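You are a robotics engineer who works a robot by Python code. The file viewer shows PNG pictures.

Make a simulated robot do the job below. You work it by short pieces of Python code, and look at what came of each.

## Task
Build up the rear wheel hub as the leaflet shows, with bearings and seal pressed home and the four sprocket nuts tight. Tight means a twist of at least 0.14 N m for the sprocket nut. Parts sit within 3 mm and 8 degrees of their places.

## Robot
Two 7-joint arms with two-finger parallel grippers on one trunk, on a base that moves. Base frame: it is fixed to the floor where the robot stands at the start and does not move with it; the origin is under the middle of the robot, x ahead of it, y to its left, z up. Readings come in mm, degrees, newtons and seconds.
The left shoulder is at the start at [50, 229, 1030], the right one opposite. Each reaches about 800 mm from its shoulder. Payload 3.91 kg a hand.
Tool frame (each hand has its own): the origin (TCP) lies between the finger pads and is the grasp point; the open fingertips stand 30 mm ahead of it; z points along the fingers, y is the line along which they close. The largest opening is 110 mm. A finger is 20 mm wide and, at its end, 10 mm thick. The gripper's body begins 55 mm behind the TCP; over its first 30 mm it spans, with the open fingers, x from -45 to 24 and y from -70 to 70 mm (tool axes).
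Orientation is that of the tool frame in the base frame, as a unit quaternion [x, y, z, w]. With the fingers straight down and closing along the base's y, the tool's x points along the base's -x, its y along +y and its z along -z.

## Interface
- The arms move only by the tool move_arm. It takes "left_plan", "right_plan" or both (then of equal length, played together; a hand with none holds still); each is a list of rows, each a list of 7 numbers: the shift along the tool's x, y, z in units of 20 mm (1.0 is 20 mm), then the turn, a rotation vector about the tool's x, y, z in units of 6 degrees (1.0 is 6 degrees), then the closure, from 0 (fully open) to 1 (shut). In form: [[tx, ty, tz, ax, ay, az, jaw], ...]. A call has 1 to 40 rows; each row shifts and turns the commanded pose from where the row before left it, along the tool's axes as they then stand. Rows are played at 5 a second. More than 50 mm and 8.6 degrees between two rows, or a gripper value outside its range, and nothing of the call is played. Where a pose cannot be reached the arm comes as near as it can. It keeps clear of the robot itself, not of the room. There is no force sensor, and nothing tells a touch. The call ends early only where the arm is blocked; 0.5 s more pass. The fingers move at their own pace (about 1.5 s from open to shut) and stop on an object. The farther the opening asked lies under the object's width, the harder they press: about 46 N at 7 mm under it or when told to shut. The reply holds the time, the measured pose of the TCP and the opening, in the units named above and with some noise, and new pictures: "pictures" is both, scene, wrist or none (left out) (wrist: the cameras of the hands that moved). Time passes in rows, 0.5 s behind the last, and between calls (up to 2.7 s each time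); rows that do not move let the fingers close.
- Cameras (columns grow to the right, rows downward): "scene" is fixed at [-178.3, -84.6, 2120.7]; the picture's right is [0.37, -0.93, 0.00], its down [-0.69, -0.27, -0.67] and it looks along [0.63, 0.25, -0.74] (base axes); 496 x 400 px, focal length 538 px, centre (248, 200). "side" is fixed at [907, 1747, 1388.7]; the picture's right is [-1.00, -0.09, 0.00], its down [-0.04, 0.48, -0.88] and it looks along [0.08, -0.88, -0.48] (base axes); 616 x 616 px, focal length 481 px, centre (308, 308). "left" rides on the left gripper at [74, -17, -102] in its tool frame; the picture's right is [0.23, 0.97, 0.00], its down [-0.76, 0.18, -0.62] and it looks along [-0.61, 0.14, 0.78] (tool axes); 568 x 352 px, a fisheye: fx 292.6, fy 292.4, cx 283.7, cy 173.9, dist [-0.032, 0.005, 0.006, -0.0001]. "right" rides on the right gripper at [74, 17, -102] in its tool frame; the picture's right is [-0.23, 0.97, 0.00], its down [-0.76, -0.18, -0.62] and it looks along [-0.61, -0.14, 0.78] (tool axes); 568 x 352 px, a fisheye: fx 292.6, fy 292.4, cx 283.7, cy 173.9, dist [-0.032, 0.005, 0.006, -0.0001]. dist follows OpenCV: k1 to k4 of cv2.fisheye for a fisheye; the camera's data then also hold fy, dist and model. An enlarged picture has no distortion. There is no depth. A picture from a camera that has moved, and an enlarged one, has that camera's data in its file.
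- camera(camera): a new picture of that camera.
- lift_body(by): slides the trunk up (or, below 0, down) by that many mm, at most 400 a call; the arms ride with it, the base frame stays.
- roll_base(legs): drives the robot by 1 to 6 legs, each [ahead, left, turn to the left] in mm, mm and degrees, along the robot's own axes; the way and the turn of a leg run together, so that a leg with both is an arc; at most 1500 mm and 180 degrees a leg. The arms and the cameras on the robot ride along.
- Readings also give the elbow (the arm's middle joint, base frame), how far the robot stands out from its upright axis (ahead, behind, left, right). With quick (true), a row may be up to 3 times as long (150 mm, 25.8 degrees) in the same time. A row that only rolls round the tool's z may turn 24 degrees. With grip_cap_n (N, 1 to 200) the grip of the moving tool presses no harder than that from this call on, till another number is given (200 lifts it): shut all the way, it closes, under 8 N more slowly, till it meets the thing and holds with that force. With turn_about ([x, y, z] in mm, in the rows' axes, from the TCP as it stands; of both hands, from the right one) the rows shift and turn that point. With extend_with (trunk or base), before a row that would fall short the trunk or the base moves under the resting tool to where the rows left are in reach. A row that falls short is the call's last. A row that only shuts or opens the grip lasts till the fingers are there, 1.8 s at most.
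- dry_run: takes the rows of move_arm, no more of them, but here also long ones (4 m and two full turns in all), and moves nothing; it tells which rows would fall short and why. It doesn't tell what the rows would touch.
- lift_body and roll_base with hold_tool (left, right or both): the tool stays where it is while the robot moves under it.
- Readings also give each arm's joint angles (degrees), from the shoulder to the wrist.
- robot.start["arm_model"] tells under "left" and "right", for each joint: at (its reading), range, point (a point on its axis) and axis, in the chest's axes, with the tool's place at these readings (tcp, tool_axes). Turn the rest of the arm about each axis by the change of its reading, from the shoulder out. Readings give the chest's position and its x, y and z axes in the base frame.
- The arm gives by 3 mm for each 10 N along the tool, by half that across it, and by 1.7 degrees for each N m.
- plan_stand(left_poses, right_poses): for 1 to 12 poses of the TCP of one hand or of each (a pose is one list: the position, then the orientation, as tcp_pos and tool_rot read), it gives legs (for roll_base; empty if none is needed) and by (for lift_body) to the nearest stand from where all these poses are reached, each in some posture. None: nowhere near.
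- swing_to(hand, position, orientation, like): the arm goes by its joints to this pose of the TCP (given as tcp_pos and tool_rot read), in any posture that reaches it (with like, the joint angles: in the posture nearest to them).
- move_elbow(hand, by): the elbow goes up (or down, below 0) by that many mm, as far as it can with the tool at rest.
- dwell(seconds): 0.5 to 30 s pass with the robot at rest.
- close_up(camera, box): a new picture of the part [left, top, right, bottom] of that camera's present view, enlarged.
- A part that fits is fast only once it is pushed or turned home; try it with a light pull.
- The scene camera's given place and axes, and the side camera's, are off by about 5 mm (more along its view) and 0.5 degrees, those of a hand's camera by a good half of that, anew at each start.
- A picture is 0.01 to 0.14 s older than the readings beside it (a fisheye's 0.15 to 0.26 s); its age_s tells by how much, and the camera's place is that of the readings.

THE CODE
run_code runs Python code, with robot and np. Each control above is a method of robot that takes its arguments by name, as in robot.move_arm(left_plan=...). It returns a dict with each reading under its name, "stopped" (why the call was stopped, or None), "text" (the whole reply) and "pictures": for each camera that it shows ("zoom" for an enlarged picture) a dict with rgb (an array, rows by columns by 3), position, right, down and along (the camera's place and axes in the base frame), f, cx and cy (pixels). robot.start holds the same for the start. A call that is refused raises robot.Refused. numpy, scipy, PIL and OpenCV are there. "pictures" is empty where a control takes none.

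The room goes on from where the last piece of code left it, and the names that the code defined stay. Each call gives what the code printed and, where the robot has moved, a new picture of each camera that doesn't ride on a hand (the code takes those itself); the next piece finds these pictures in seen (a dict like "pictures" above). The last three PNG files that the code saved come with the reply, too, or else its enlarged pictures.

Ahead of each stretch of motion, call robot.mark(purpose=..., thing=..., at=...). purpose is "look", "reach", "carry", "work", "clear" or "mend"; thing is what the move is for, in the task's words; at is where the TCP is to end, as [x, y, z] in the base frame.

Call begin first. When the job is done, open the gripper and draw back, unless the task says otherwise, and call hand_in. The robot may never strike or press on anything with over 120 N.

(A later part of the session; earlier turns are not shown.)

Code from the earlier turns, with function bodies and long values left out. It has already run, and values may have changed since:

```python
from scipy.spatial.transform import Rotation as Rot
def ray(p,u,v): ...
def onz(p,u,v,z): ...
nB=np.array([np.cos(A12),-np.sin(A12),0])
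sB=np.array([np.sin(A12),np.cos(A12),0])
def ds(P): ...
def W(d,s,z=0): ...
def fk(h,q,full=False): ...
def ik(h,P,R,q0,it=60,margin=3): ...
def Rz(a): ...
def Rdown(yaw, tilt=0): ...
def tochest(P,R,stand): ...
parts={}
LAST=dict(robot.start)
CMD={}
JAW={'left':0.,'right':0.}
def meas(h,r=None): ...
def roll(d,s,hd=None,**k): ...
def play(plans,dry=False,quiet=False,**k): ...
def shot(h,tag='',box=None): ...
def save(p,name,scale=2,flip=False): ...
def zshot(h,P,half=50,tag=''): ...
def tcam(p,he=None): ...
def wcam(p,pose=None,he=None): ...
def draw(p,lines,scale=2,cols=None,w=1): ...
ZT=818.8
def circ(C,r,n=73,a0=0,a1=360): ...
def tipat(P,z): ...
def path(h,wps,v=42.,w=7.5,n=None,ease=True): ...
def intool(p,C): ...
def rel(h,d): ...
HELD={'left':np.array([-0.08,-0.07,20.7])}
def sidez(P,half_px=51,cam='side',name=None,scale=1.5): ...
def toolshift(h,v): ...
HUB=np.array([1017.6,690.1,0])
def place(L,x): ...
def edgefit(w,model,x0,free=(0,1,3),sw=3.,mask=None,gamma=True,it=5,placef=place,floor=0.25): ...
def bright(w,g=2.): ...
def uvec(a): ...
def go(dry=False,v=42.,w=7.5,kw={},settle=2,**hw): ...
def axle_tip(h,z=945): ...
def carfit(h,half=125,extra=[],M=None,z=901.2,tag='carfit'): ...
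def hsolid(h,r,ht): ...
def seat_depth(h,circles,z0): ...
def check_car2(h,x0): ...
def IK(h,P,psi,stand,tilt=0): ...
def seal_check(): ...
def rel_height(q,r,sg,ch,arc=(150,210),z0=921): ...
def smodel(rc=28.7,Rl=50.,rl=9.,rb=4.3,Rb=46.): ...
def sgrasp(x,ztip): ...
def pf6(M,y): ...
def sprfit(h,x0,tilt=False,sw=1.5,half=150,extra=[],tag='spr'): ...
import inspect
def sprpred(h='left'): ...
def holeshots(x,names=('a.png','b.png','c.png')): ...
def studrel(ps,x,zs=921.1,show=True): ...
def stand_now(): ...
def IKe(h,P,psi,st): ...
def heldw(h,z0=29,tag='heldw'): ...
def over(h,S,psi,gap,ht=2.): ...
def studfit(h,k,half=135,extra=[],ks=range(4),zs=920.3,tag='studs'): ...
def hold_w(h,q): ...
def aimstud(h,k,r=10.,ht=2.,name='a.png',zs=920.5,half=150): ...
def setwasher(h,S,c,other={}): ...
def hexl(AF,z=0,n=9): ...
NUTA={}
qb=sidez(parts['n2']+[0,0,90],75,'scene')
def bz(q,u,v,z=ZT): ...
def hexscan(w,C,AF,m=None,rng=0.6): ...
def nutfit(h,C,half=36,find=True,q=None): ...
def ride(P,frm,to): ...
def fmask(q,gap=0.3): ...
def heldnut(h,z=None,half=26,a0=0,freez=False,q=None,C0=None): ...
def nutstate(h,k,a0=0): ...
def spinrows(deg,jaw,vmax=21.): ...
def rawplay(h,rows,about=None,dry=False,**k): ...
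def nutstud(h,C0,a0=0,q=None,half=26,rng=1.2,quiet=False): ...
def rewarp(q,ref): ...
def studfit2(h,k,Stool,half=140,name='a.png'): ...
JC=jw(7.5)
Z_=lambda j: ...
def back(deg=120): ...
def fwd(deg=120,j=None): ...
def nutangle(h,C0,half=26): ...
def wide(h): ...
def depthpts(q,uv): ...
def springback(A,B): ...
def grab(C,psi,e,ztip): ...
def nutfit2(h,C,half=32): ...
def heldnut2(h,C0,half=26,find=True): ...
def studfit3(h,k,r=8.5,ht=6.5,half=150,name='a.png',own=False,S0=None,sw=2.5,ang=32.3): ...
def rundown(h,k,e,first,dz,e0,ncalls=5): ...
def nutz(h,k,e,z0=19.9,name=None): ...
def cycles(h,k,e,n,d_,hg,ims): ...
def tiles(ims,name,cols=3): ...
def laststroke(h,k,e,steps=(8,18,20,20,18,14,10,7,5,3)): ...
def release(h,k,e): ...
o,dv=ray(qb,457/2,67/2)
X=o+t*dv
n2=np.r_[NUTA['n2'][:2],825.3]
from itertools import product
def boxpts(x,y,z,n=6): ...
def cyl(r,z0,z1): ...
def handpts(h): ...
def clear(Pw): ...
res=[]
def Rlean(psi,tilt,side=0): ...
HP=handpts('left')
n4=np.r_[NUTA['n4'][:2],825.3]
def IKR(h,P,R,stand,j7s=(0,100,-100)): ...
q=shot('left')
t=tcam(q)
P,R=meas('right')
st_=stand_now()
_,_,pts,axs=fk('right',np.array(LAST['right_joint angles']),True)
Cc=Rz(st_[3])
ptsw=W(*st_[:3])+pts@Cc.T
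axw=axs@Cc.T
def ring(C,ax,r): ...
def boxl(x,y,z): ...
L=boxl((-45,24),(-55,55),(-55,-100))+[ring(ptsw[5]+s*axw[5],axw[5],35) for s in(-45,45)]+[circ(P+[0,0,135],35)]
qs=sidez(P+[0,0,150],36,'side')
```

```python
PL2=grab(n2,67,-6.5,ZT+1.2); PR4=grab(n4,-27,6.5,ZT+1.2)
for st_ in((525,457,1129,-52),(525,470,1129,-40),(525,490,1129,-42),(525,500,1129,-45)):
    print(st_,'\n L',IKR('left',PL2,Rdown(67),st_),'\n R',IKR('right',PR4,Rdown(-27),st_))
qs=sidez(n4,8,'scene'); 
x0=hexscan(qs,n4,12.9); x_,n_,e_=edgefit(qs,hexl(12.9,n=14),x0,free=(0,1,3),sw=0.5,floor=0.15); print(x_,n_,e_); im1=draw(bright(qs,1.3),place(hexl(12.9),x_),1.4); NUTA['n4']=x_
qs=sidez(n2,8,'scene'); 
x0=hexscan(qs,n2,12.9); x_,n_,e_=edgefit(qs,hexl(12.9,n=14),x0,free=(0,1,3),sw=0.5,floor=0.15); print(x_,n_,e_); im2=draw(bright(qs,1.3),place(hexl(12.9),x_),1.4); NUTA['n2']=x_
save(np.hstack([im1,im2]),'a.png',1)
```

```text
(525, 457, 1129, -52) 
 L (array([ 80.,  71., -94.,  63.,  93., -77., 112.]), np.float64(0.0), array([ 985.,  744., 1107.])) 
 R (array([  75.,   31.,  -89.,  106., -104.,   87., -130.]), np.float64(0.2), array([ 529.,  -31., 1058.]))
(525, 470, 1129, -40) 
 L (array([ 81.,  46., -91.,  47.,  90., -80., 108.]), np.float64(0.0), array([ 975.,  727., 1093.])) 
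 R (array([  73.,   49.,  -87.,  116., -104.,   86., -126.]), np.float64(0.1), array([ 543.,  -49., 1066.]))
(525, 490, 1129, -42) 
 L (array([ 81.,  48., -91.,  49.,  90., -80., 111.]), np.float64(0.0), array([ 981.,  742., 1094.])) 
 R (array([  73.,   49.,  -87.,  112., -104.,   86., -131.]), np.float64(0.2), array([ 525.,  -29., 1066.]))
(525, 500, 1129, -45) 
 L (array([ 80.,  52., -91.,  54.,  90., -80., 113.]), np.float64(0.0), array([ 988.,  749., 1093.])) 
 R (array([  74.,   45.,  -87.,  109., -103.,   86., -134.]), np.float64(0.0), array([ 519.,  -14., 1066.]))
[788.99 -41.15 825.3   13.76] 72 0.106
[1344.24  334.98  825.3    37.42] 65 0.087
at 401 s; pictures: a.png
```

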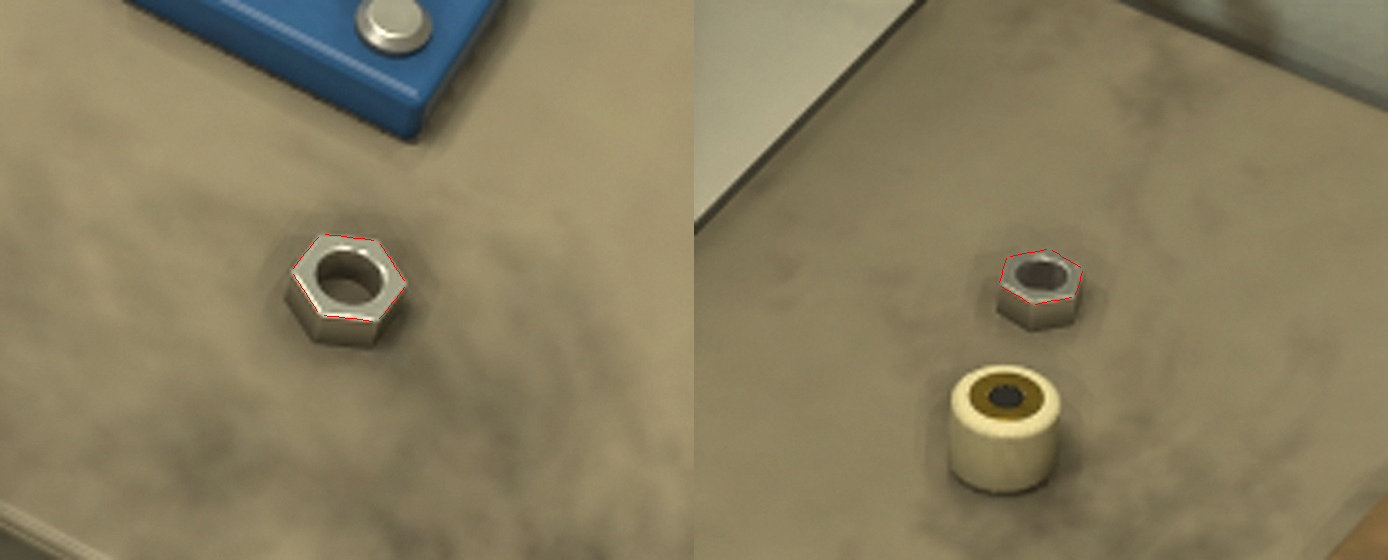

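```python
src=inspect.getsource(path).replace('*6<8.5','*6<max(8.5,w*1.35 if w>8 else 0)'); exec(src)
robot.mark(purpose='clear',thing='sprocket nut',at=[1040,740,1005])
PL,RL=CMD['left']; PR,RR=CMD['right']
go(settle=0,left=[(PL+[0,0,16],None,None,8),(PL+[-2,2,42],Rdown(-200),None,18),(np.array([1030,740,1005.]),Rdown(-150),20)],
   right=[(PR+[-25,-45,8],Rdown(-135),22)])
q=sidez(HUB+[0,0,912],34); save(bright(q,2.2),'a.png',1.4)
robot.mark(purpose='reach',thing='sprocket nuts',at=list(map(float,PL2)))
roll(522,490,-42)
```

```text
t 404.1 stopped None base [719.2, 859.8, -30.3] ds [524.2  990.82] chest [715.8, 861.7, 1131.4]
  left [1031.   740.4 1005.8] (-149.7, array([-0.1, -0. ])) open 19.8 q [96.0, 27.6, -83.1, 120.4, 99.5, -95.5, -25.8] meas-cmd [1.  0.4 0.8]
  right [ 903.   455.4 1006. ] (-135.0, array([-0.1,  0.2])) open 21.8 q [85.9, 63.8, -71.7, 123.4, -83.2, 103.1, -15.4] meas-cmd [ 0.   0.4 -2. ]
t 408.7 stopped None base [611.8, 378.4, -41.7] ds [519.5 497.6] chest [610.7, 378.8, 1130.8]
  left [ 894.7  197.3 1004.3] (-161.4, array([-0.1, -0.2])) open 19.8 q [96.0, 27.5, -83.1, 120.3, 99.5, -95.4, -26.0] meas-cmd [0. 0. 0.]
  right [ 712.   -55.9 1007.9] (-146.4, array([-0. ,  0.1])) open 21.8 q [85.9, 63.7, -71.7, 123.3, -83.1, 103.2, -15.4] meas-cmd [0. 0. 0.]
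at 409 s; pictures: scene, side, a.png
```

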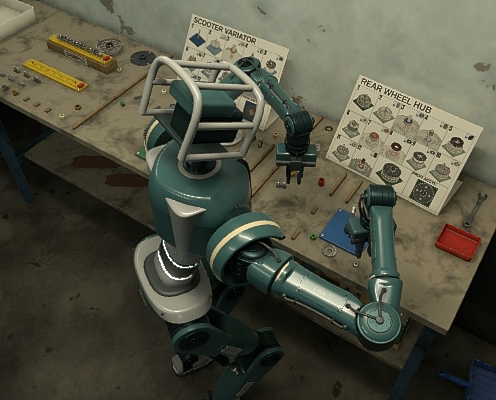

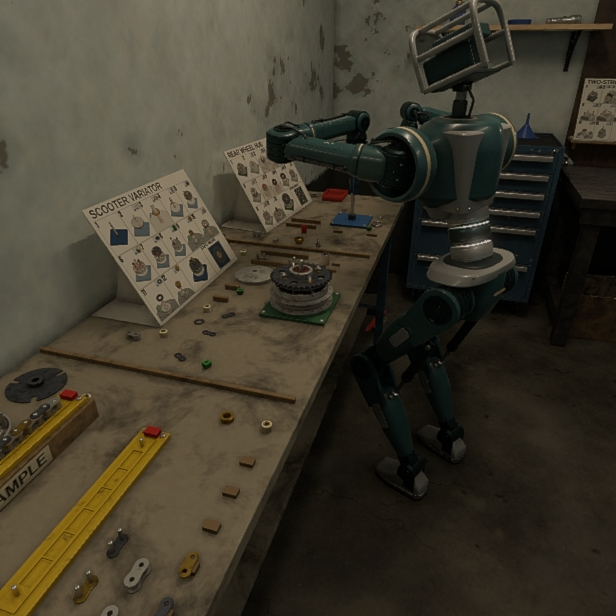

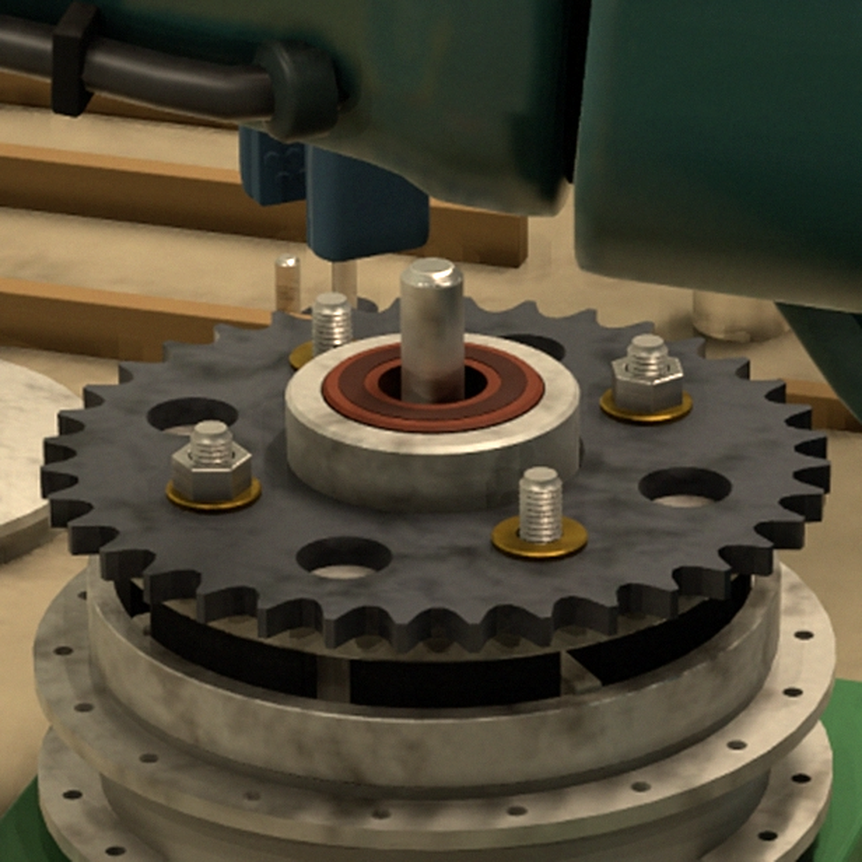

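```python
n2=NUTA['n2'][:3].copy(); n4=NUTA['n4'][:3].copy()
PL2=grab(n2,67,-6.5,ZT+1.2); PR4=grab(n4,-16,6.5,ZT+1.2)
wl=[(W(960,480,985),Rdown(-55),None),(W(1125,555,935),Rdown(52),None),(W(1212,583,897),Rdown(67),None,30),(PL2+[0,0,21]-7*sB,None,None,16)]
wr=[(PR4+[-30,-6,115],Rdown(-75),None),(PR4+[-3,0,45],Rdown(-16),None),(PR4+[0,0,19],None,None,12)]
r=go(dry=True,w=12,left=wl,right=wr)
if 'every row is in reach' in r['text']:
    go(w=12,kw=dict(quick=True),settle=3,left=wl,right=wr)
    xl,dl,iml=nutfit2('left',n2); xr,dr,imr=nutfit2('right',n4); save(np.hstack([iml,imr]),'a.png',1)
    save(bright(shot('left'),1.6),'b.png',1.8); sidez(n2+[0,0,110],75,'scene','c.png',2)
```

```text
every row is in reach
t 414.9 stopped None base [611.7, 378.2, -41.7] ds [519.44 497.39] chest [608.6, 378.9, 1129.4]
  left [1340.1  320.8  872.2] (66.9, array([-0. ,  0.3])) open 19.8 q [83.6, 44.0, -92.3, 45.2, 91.3, -82.2, 110.0] meas-cmd [-0.14 -1.35  1.2 ]
  right [796.8 -43.6 868.7] (-16.0, array([-0.2,  0. ])) open 21.8 q [73.5, 48.0, -83.2, 110.9, -102.1, 88.9, -143.5] meas-cmd [ 1.56 -0.66 -0.3 ]
nut [1345.42  336.92  825.3    36.05] 72 0.085 in tool [-16.74   1.32  46.97  -0.85]
free z [-15.67   1.19  45.18  -0.6 ] 110 0.01
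nut [791.75 -40.64 825.3   14.5 ] 72 0.043 in tool [ 5.49  1.48 43.42  0.5 ]
free z [ 6.45  1.75 41.79  0.38] 110 0.014
at 415 s; pictures: scene, side, a.png, b.png, c.png
```

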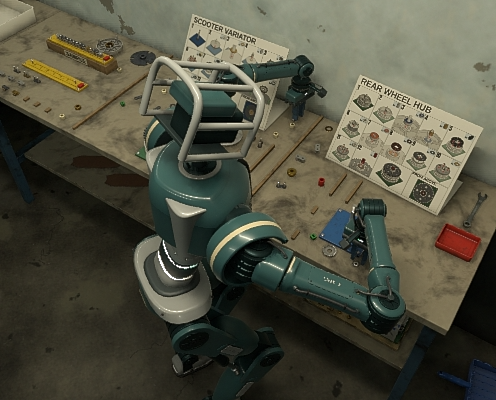

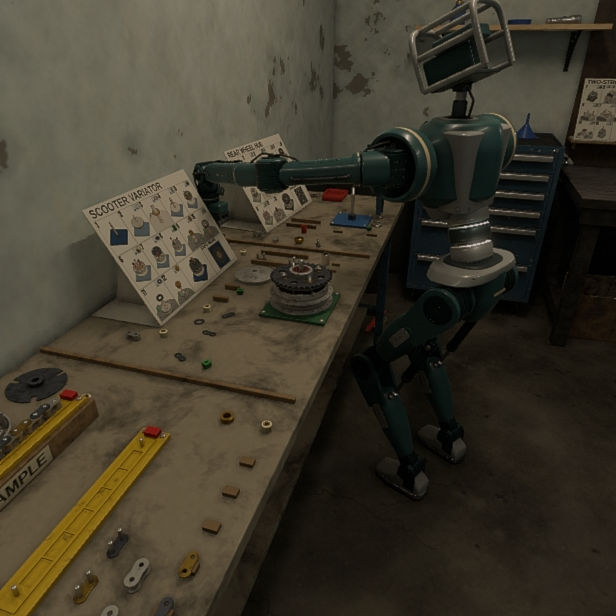

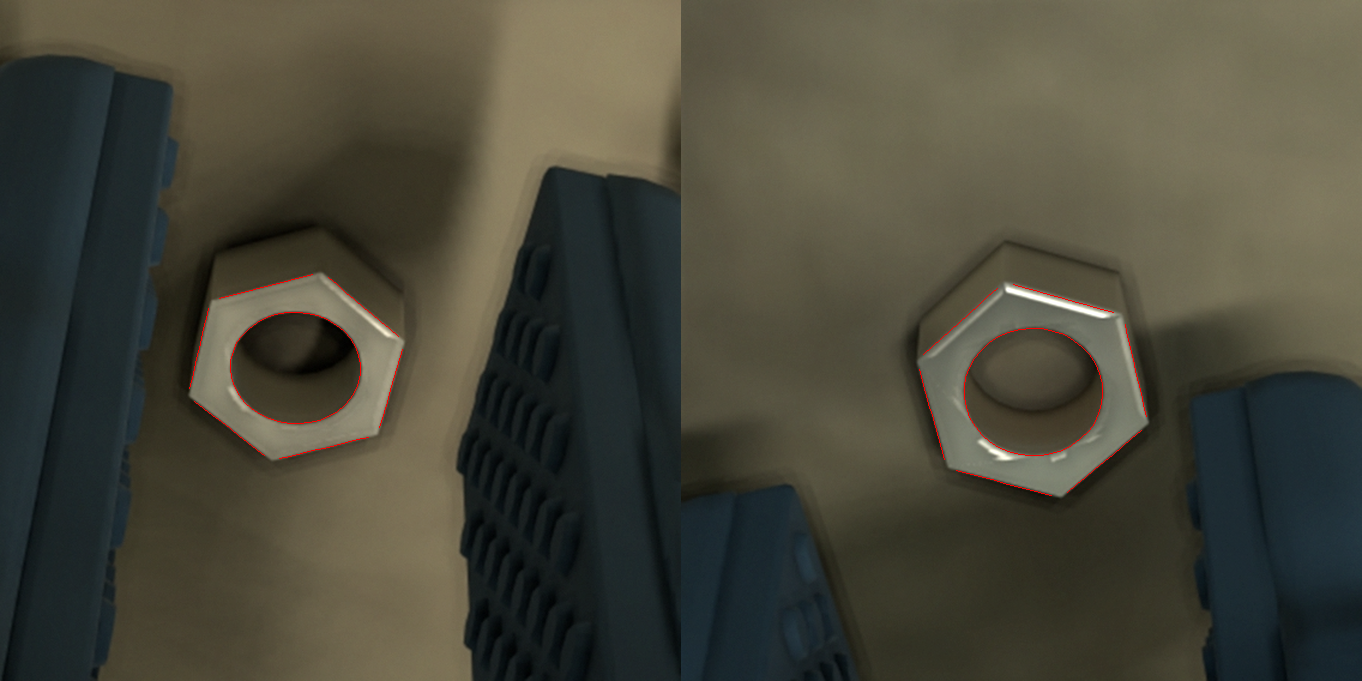

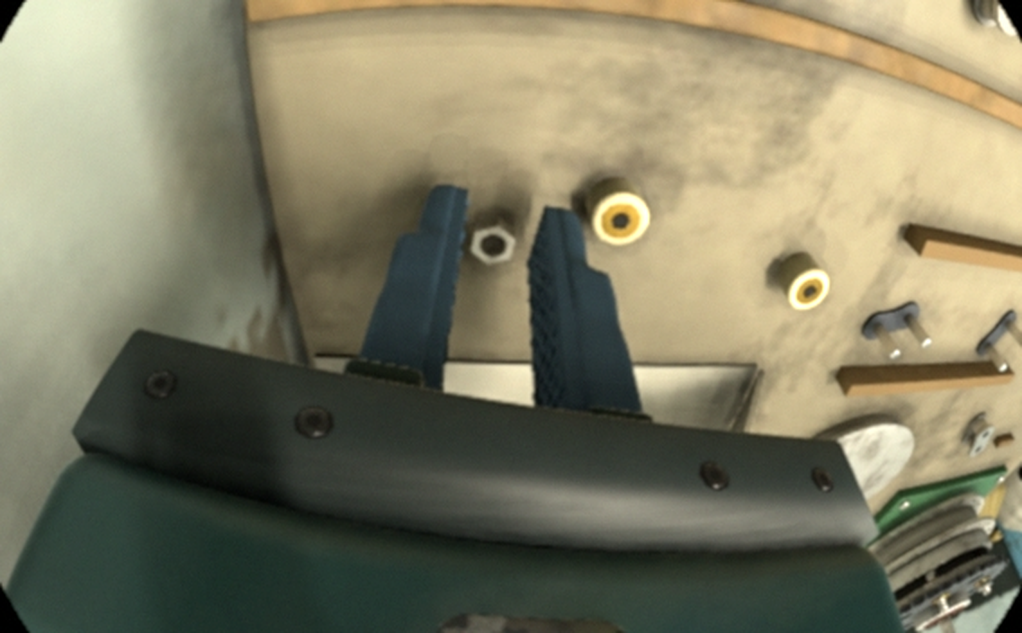

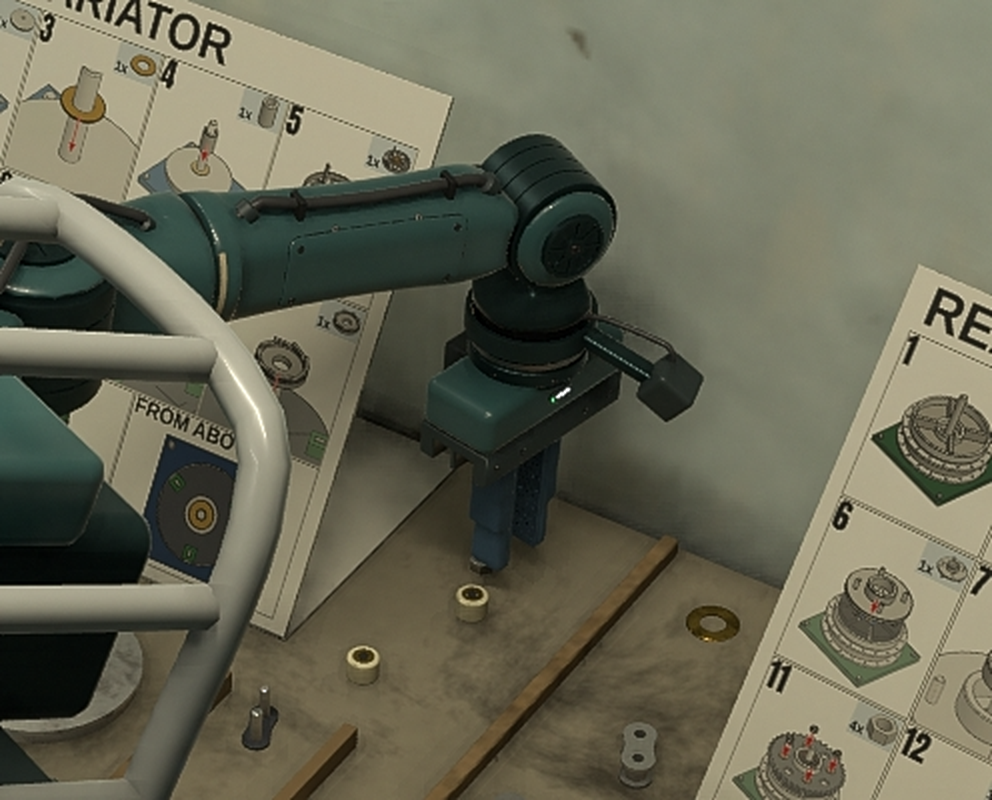

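```python
q=shot('left'); Xr=onz(wcam(q),620/1.8,217/1.8,ZT+14); rt=intool(q,Xr)-[-9.4,1.2,0]; print('roller from the grip pose',rt)
gap=np.hypot(max(abs(rt[0])-10,0),abs(rt[1])-20)-9; print('gap',gap)
if gap>1.5:
    PL=rel('left',toolshift('left',[-9.4,1.2])); PR=rel('right',toolshift('right',[-0.3,1.7]))
    go(settle=2,left=[(PL+toolshift('left',[2,0])+[0,0,-7],None,None,6),(PL+[0,0,-14.5],None,None,6),(PL+[0,0,-19.7],None,None,4)],right=[(PR+[0,0,-11],None,None,7),(PR+[0,0,-16.3],None,None,4)])
    xl,dl,iml=nutfit2('left',xl[:3]); xr,dr,imr=nutfit2('right',xr[:3]); save(np.hstack([iml,imr]),'a.png',1)
    sidez(n2+[0,0,110],75,'scene','c.png',2)
```

```text
roller from the grip pose [16.51 34.18 39.45]
gap 6.598893335887922
t 416.4 stopped None base [611.7, 378.2, -41.7] ds [519.44 497.39] chest [608.6, 378.9, 1129.2]
  left [1342.4  330.1  851.6] (67.0, array([-0. ,  0.3])) open 19.8 q [82.3, 44.2, -94.6, 43.8, 93.2, -79.4, 108.4] meas-cmd [-0.43 -1.17  0.3 ]
  right [795.8 -42.  850. ] (-16.0, array([-0.2,  0. ])) open 21.8 q [71.9, 47.5, -84.2, 110.0, -103.9, 87.2, -143.6] meas-cmd [-0.2  -0.61 -2.7 ]
nut [1344.48  334.88  827.08   36.38] 72 0.018 in tool [-5.11 -0.1  24.54 -0.62]
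free z [-5.43 -0.05 25.04 -0.63] 110 0.01
nut [788.29 -39.27 826.94  14.59] 72 0.025 in tool [ 7.88  0.57 23.09  0.59]
free z [ 7.07  0.36 24.6   0.47] 110 0.016
at 416 s; pictures: scene, side, a.png, c.png
```

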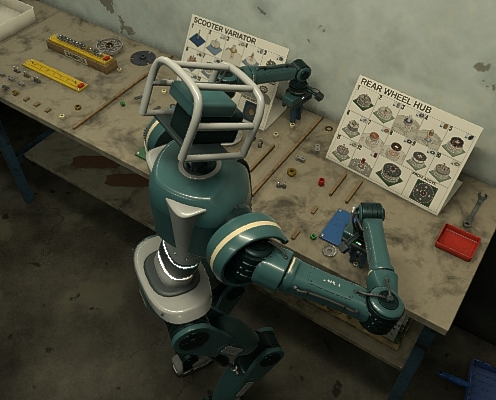

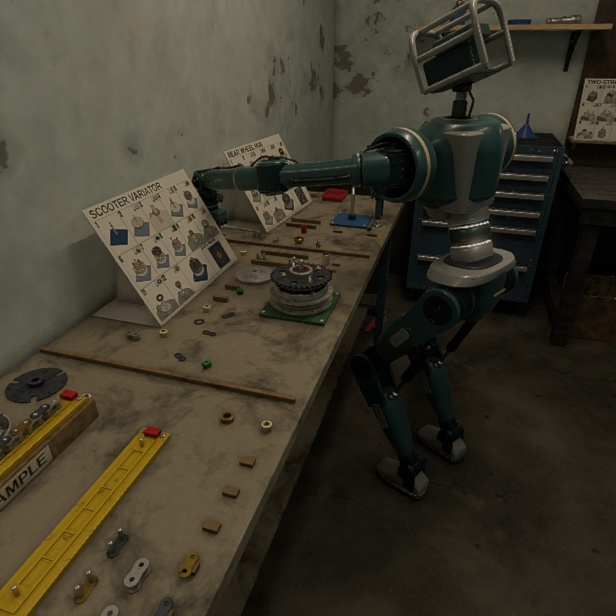

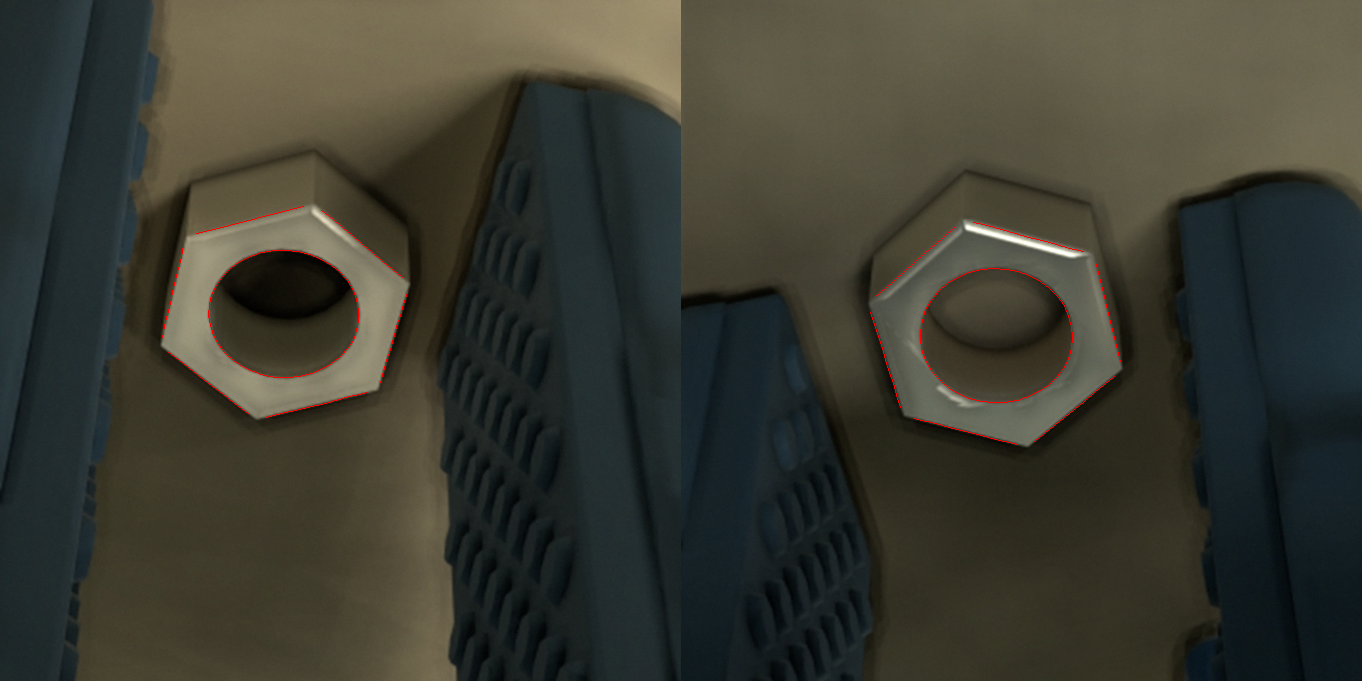

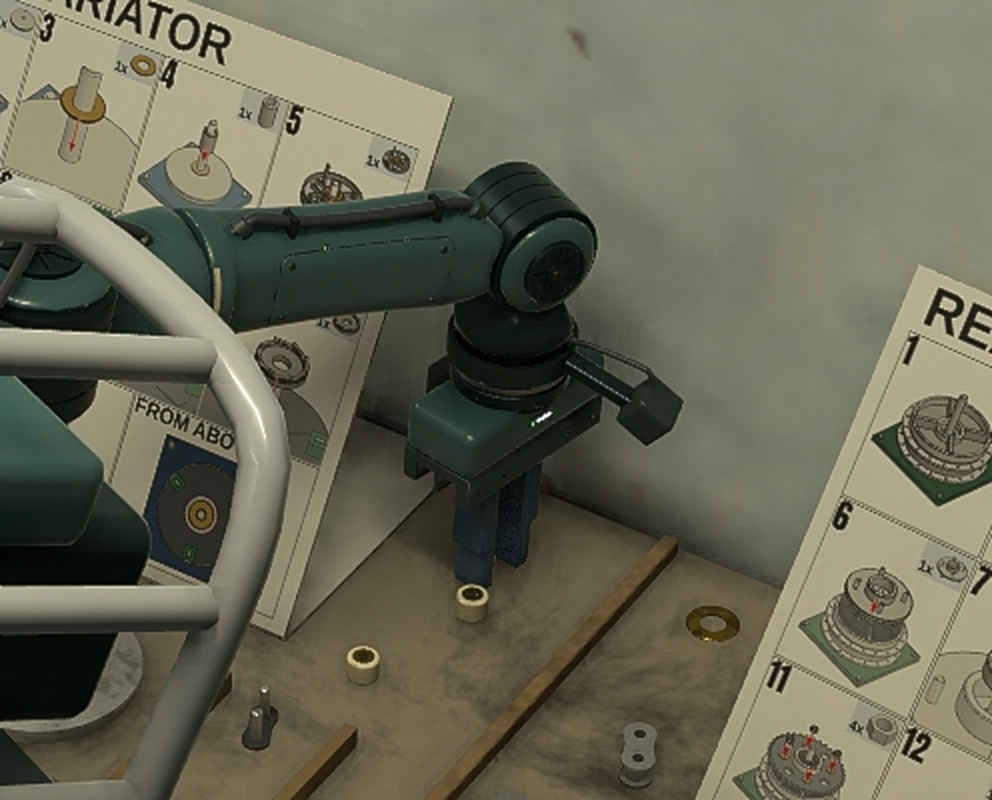

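```python
PL=rel('left',toolshift('left',[0.6,0])+[0,0,0.2]); RL=CMD['left'][1]; PR=rel('right',toolshift('right',[0.4,0.35])+[0,0,0.6]); RR=CMD['right'][1]
play({'left':[(PL,RL,JAW['left'])]+[(PL,RL,JC)]*3,'right':[(PR,RR,JAW['right'])]+[(PR,RR,JC)]*3},grip_cap_n=200)
assert all(11<LAST[h+'_opening']<13.5 for h in('left','right'))
xl,dl,iml=heldnut2('left',[-6.0,0,25.2]); xr,dr,imr=heldnut2('right',[6.6,0,25.2]); save(np.hstack([iml,imr]),'a.png',1)
HELD['left']=dl[:3].copy(); HELD['right']=dr[:3].copy()
STUD=[HUB+46*uvec(31.7+90*k)+[0,0,921.1] for k in range(4)]
for st_ in((500,850,1129,-12),(505,860,1129,-18)):
    print(st_)
    for h,k in(('left',1),('right',3)):
        for ps_ in(35,-120): print(' ',h,ps_,IKR(h,tipat(STUD[k],912),Rdown(ps_),st_,j7s=(np.sign(ps_)*(100 if h=='left' else -100),)))
    print('  red',IKR('right',tipat(parts['red'],830),Rdown(-110),st_))
```

```text
t 417.5 stopped None base [611.7, 378.2, -41.7] ds [519.44 497.39] chest [608.6, 378.9, 1129.2]
  left [1343.1  329.3  852.3] (66.9, array([-0. ,  0.3])) open 12.2 q [82.4, 44.2, -94.5, 43.9, 93.1, -79.5, 108.5] meas-cmd [ 0.51 -1.41  0.8 ]
  right [796.4 -42.4 852.4] (-16.0, array([-0.2,  0. ])) open 12.0 q [72.0, 47.5, -84.1, 110.1, -103.8, 87.3, -143.5] meas-cmd [ 0.69 -1.46 -0.9 ]
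held nut [-5.92 -0.12 25.2   0.47] 80 0.009 | free z [-6.   -0.09 25.34] 0.009
held nut [ 7.21  0.04 25.2  -0.3 ] 94 0.024 | free z [ 6.07 -0.23 27.17] 0.019
(500, 850, 1129, -12)
  left 35 (array([ 93.,  31., -92., 126.,  91., -88., 142.]), np.float64(0.1), array([ 825., 1222., 1143.]))
  left -120 (array([ 92.,  31., -92., 126.,  91., -88., -13.]), np.float64(0.0), array([ 826., 1222., 1138.]))
  right 35 (array([  84.,   16.,  -83.,  104.,  -95.,   97., -139.]), np.float64(0.0), array([ 852.,  555., 1100.]))
  right -120 (array([ 85.,  16., -85., 104., -93.,  95.,  16.]), np.float64(0.0), array([ 853.,  555., 1104.]))
  red (array([ 72.,  61., -77.,  67., -97.,  84., -77.]), np.float64(0.0), array([ 711.,  359., 1082.]))
(505, 860, 1129, -18)
  left 35 (array([ 93.,  36., -92., 131.,  91., -88., 148.]), np.float64(0.1), array([ 857., 1220., 1142.]))
  left -120 (array([ 93.,  36., -92., 131.,  91., -88.,  -7.]), np.float64(0.0), array([ 857., 1220., 1142.]))
  right 35 (array([  84.,   10.,  -83.,  101.,  -95.,   97., -143.]), np.float64(0.0), array([ 833.,  561., 1099.]))
  right -120 (array([ 86.,  10., -85., 101., -93.,  95.,  12.]), np.float64(0.0), array([ 834.,  561., 1109.]))
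  red (array([ 75.,  51., -77.,  59., -99.,  85., -81.]), np.float64(0.0), array([ 710.,  378., 1079.]))
at 418 s; pictures: scene, side, a.png
```

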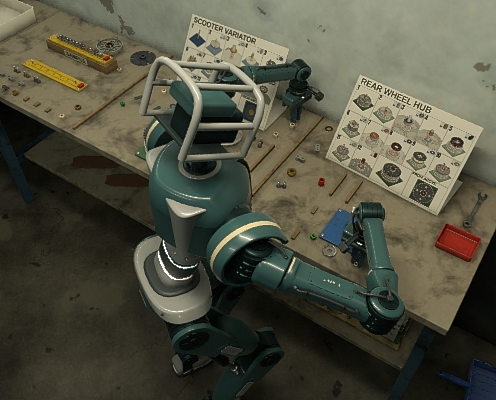

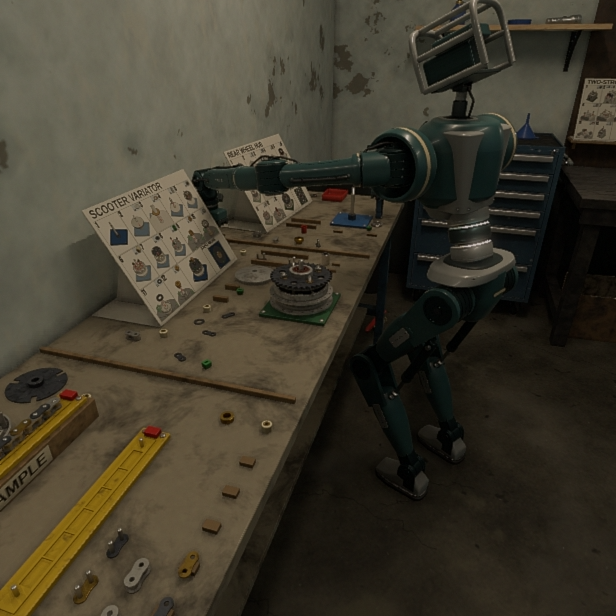

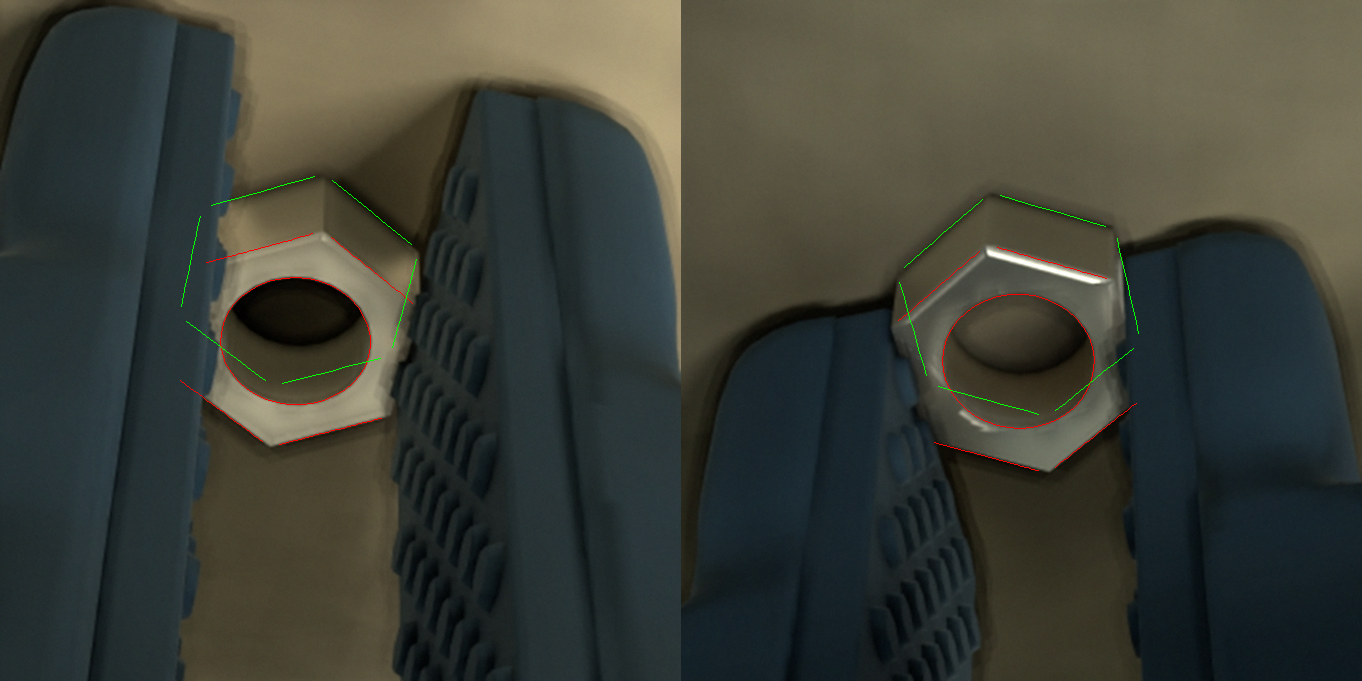

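```python
HELD['right']=np.array([6.75,-0.07,26.0])
robot.mark(purpose='carry',thing='sprocket nuts',at=list(map(float,tipat(STUD[3],911))))
now=(*ds(LAST['robot x, y, heading']),LAST['robot x, y, heading'][2]); nxt=(499,852,-14)
TL=ride(W(865,1110,1005),nxt,now); TR=ride(W(860,740,1005),nxt,now); print(ds(TL),ds(TR))
PL=CMD['left'][0]; PR=CMD['right'][0]
wl=[(PL+[0,0,10]-2*sB,None,None,7),(PL+[0,0,32]-16*sB-6*nB,None,None,18),(W(1140,565,935),Rdown(62),None),(W(1030,560,985),Rdown(30),None),(TL,Rdown(7),None)]
wr=[(PR+[0,0,10],None,None,7),(PR+[-4,0,80],None,None,25),(PR+[-8,20,135],Rdown(-5),None,25),(TR,Rdown(7),None,25)]
r=go(dry=True,left=wl,right=wr)
if 'every row is in reach' in r['text']:
    go(settle=0,left=wl,right=wr)
    assert all(11<LAST[h+'_opening']<13.5 for h in('left','right'))
    sidez(n2+[0,0,60],60,'scene','c.png',1.6)
    roll(*nxt)
    xl,dl,iml=heldnut2('left',HELD['left'],find=False); xr,dr,imr=heldnut2('right',HELD['right'],find=False); save(np.hstack([iml,imr]),'a.png',1)
```

```text
[963.42 555.69] [787.01 230.41]
every row is in reach
t 421.1 stopped None base [611.7, 378.2, -41.7] ds [519.44 497.39] chest [610.0, 377.9, 1134.4]
  left [1060.4  341.7 1006.5] (7.1, array([0.1, 0. ])) open 12.2 q [98.2, 68.6, -86.4, 124.9, 98.9, -97.7, 106.0] meas-cmd [ 2.32 -0.98  1.5 ]
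  right [ 817.3   59.7 1004. ] (6.9, array([-0.1, -0.2])) open 12.0 q [90.1, 34.5, -78.4, 118.1, -84.4, 100.4, -144.8] meas-cmd [-0.45 -1.62 -1.  ]
t 424.8 stopped None base [667.4, 727.3, -14.6] ds [501.16 850.43] chest [665.7, 728.4, 1133.2]
  left [1078.8  904.9 1005.4] (34.3, array([0. , 0.4])) open 12.2 q [98.2, 68.6, -86.3, 125.0, 98.9, -97.7, 105.7] meas-cmd [0. 0. 0.]
  right [ 997.   544.3 1002.8] (34.6, array([0., 0.])) open 12.0 q [90.0, 34.6, -78.3, 118.1, -84.4, 100.4, -144.8] meas-cmd [0. 0. 0.]
held nut [-5.92 -0.11 25.2   3.31] 74 0.051 | free z [-9.17  0.53 30.76] 0.039
held nut [ 6.75 -0.06 26.   -0.78] 93 0.056 | free z [ 5.87 -0.29 27.56] 0.018
at 425 s; pictures: scene, side, c.png, a.png
```

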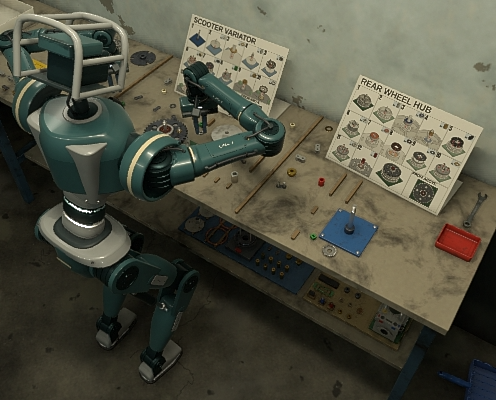

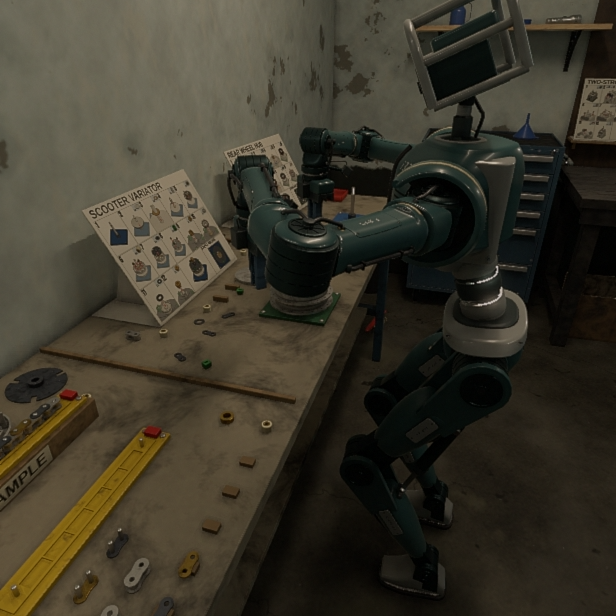

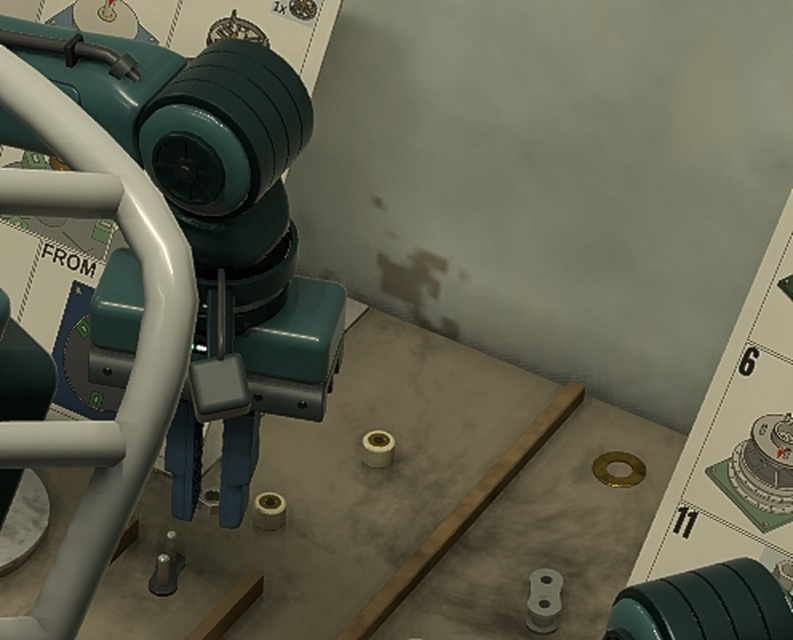

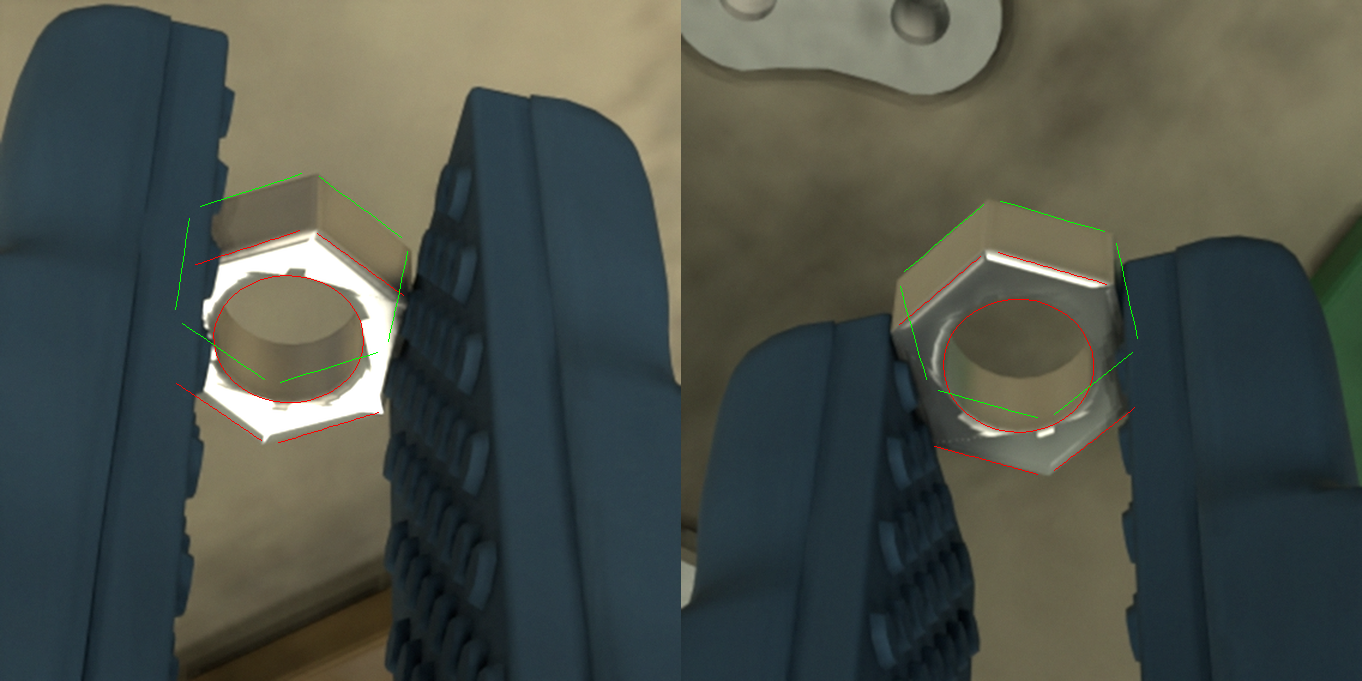

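```python
HELD['right']=np.array([6.47,-0.13,26.5])
Pt=over('right',STUD[3],35,4.5,ht=6.5)
go(right=[(Pt+[-10,-24,24],Rdown(35),None,30),(Pt+[-1,-3,9],None,None,22),(Pt,None,None,8)])
S,st,xp=studfit3('right',3,ang=31.7)
xh,dh,im=heldnut2('right',HELD['right'],find=False); print('shift',S-xh[:3],'in tool',st-dh[:3])
q=zshot('right',S,26,'chk'); save(np.hstack([im,draw(bright(wcam(q),1.5),[circ(S,3),circ(S-[0,0,12.4],9)],1.2)]),'b.png',1)
qs=sidez(S+[0,0,3],12,'scene'); save(bright(qs,1.8),'c.png',1.6)
```

```text
t 426.6 stopped None base [667.4, 727.6, -14.6] ds [501.09 850.72] chest [664.6, 728.9, 1132.8]
  right [1046.3  654.4  958.6] (35.0, array([ 0.4, -0. ])) open 12.0 q [87.0, 12.5, -84.1, 100.7, -92.1, 95.7, -141.3] meas-cmd [-0.7  -0.38 -0.  ]
pattern [1017.59  690.29  921.21   31.54] 191 0.076 stud in tool [ 5.9   0.09 37.36]
held nut [ 6.48 -0.12 26.5  -0.06] 94 0.031 | free z [ 7.45  0.07 24.83] 0.012
shift [  0.42   0.51 -10.86] in tool [-0.58  0.22 10.86]
at 427 s; pictures: scene, side, a.png, b.png, c.png
```

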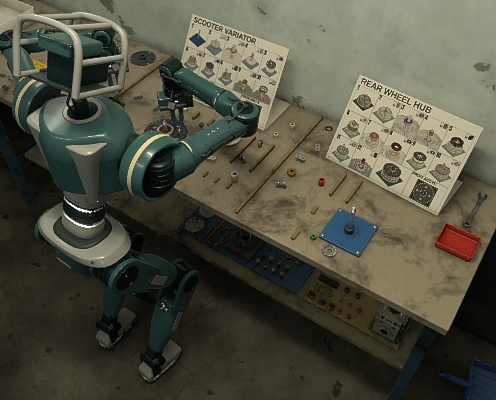

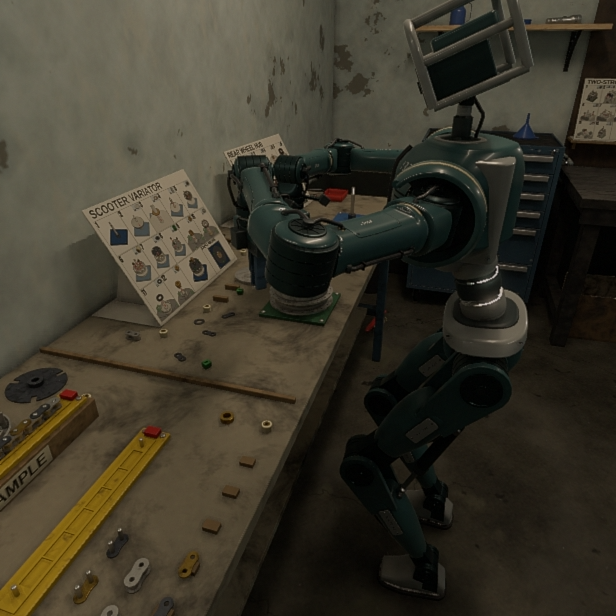

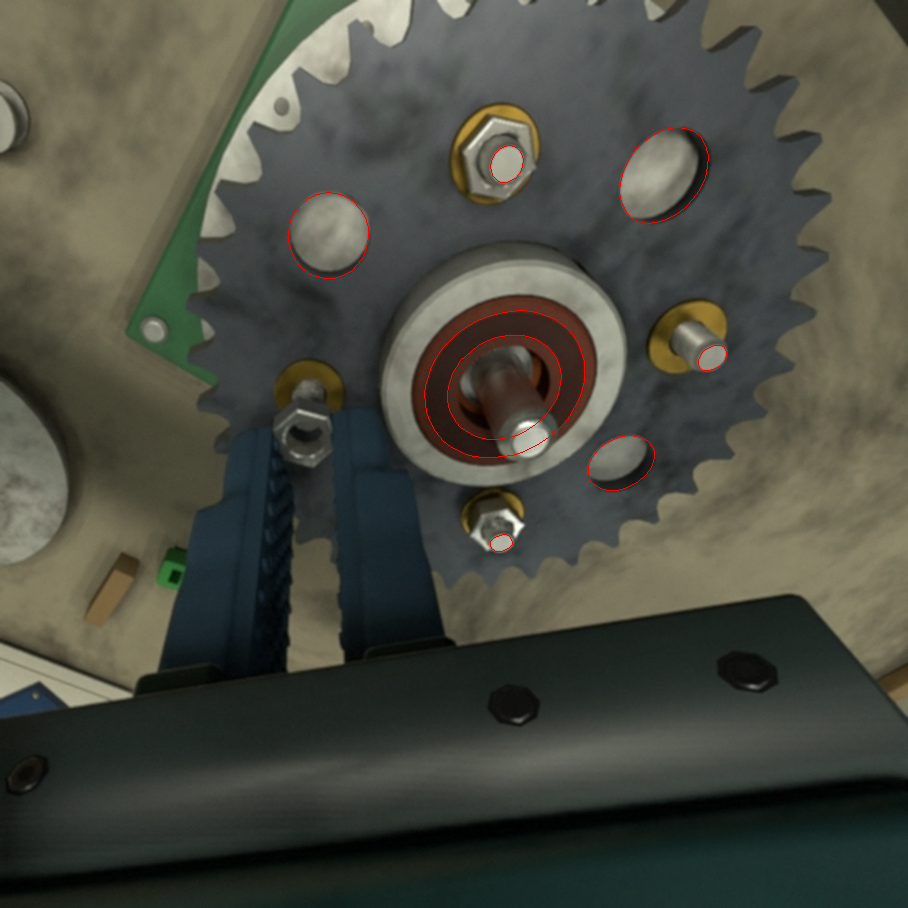

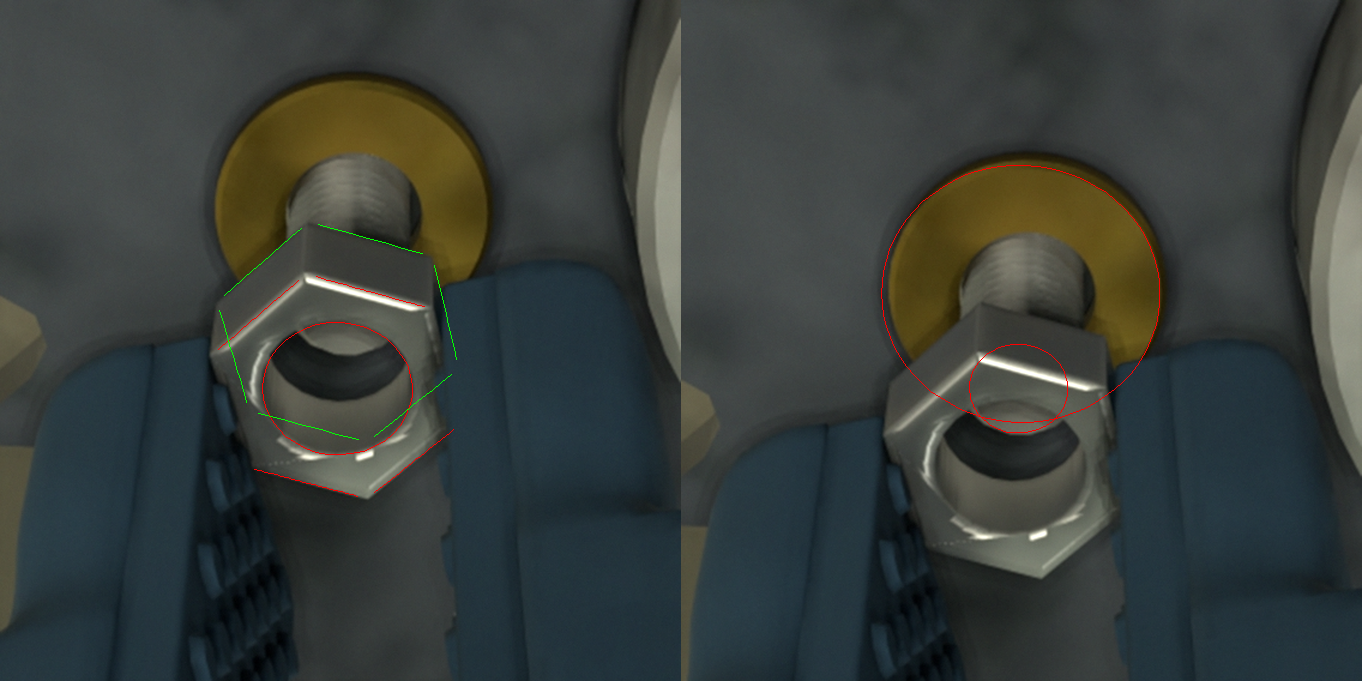

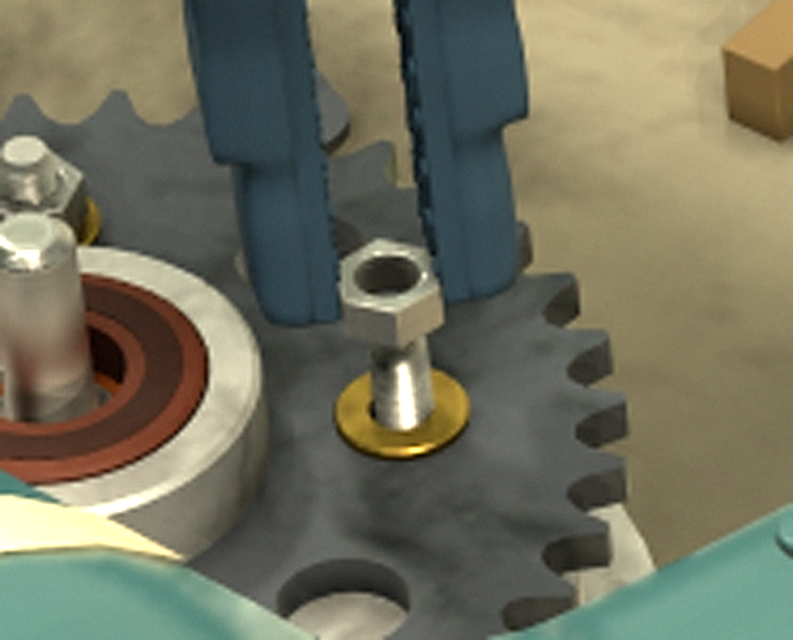

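```python
HELD['right']=np.array([6.85,-0.05,25.8]); z_before=st[2]
P=rel('right',toolshift('right',[-0.9,0.25]))
go(right=[(P+[0,0,-3],None,None,2.5),(P+[0,0,-14.4],None,None,3)])
d_,hg,im=nutz('right',3,6.8,z0=25.2,name='a.png'); save(im,'b.png',1.4); print('moved',z_before-d_[2],'of 14.4')
```

```text
t 428.3 stopped None base [667.4, 727.5, -14.6] ds [501.11 850.63] chest [664.4, 728.7, 1132.9]
  right [1047.1  655.2  946.2] (35.0, array([ 0.3, -0.3])) open 12.0 q [86.0, 12.3, -85.2, 100.5, -93.5, 94.7, -141.5] meas-cmd [-0.49 -0.3   2.  ]
stud in tool, nut lag [ 6.79 -0.12 25.67  0.72] | nut under stud top 0.59 (scan 0.3 ) carrier 31.62
moved 11.689718897085687 of 14.4
at 428 s; pictures: scene, side, a.png, b.png
```

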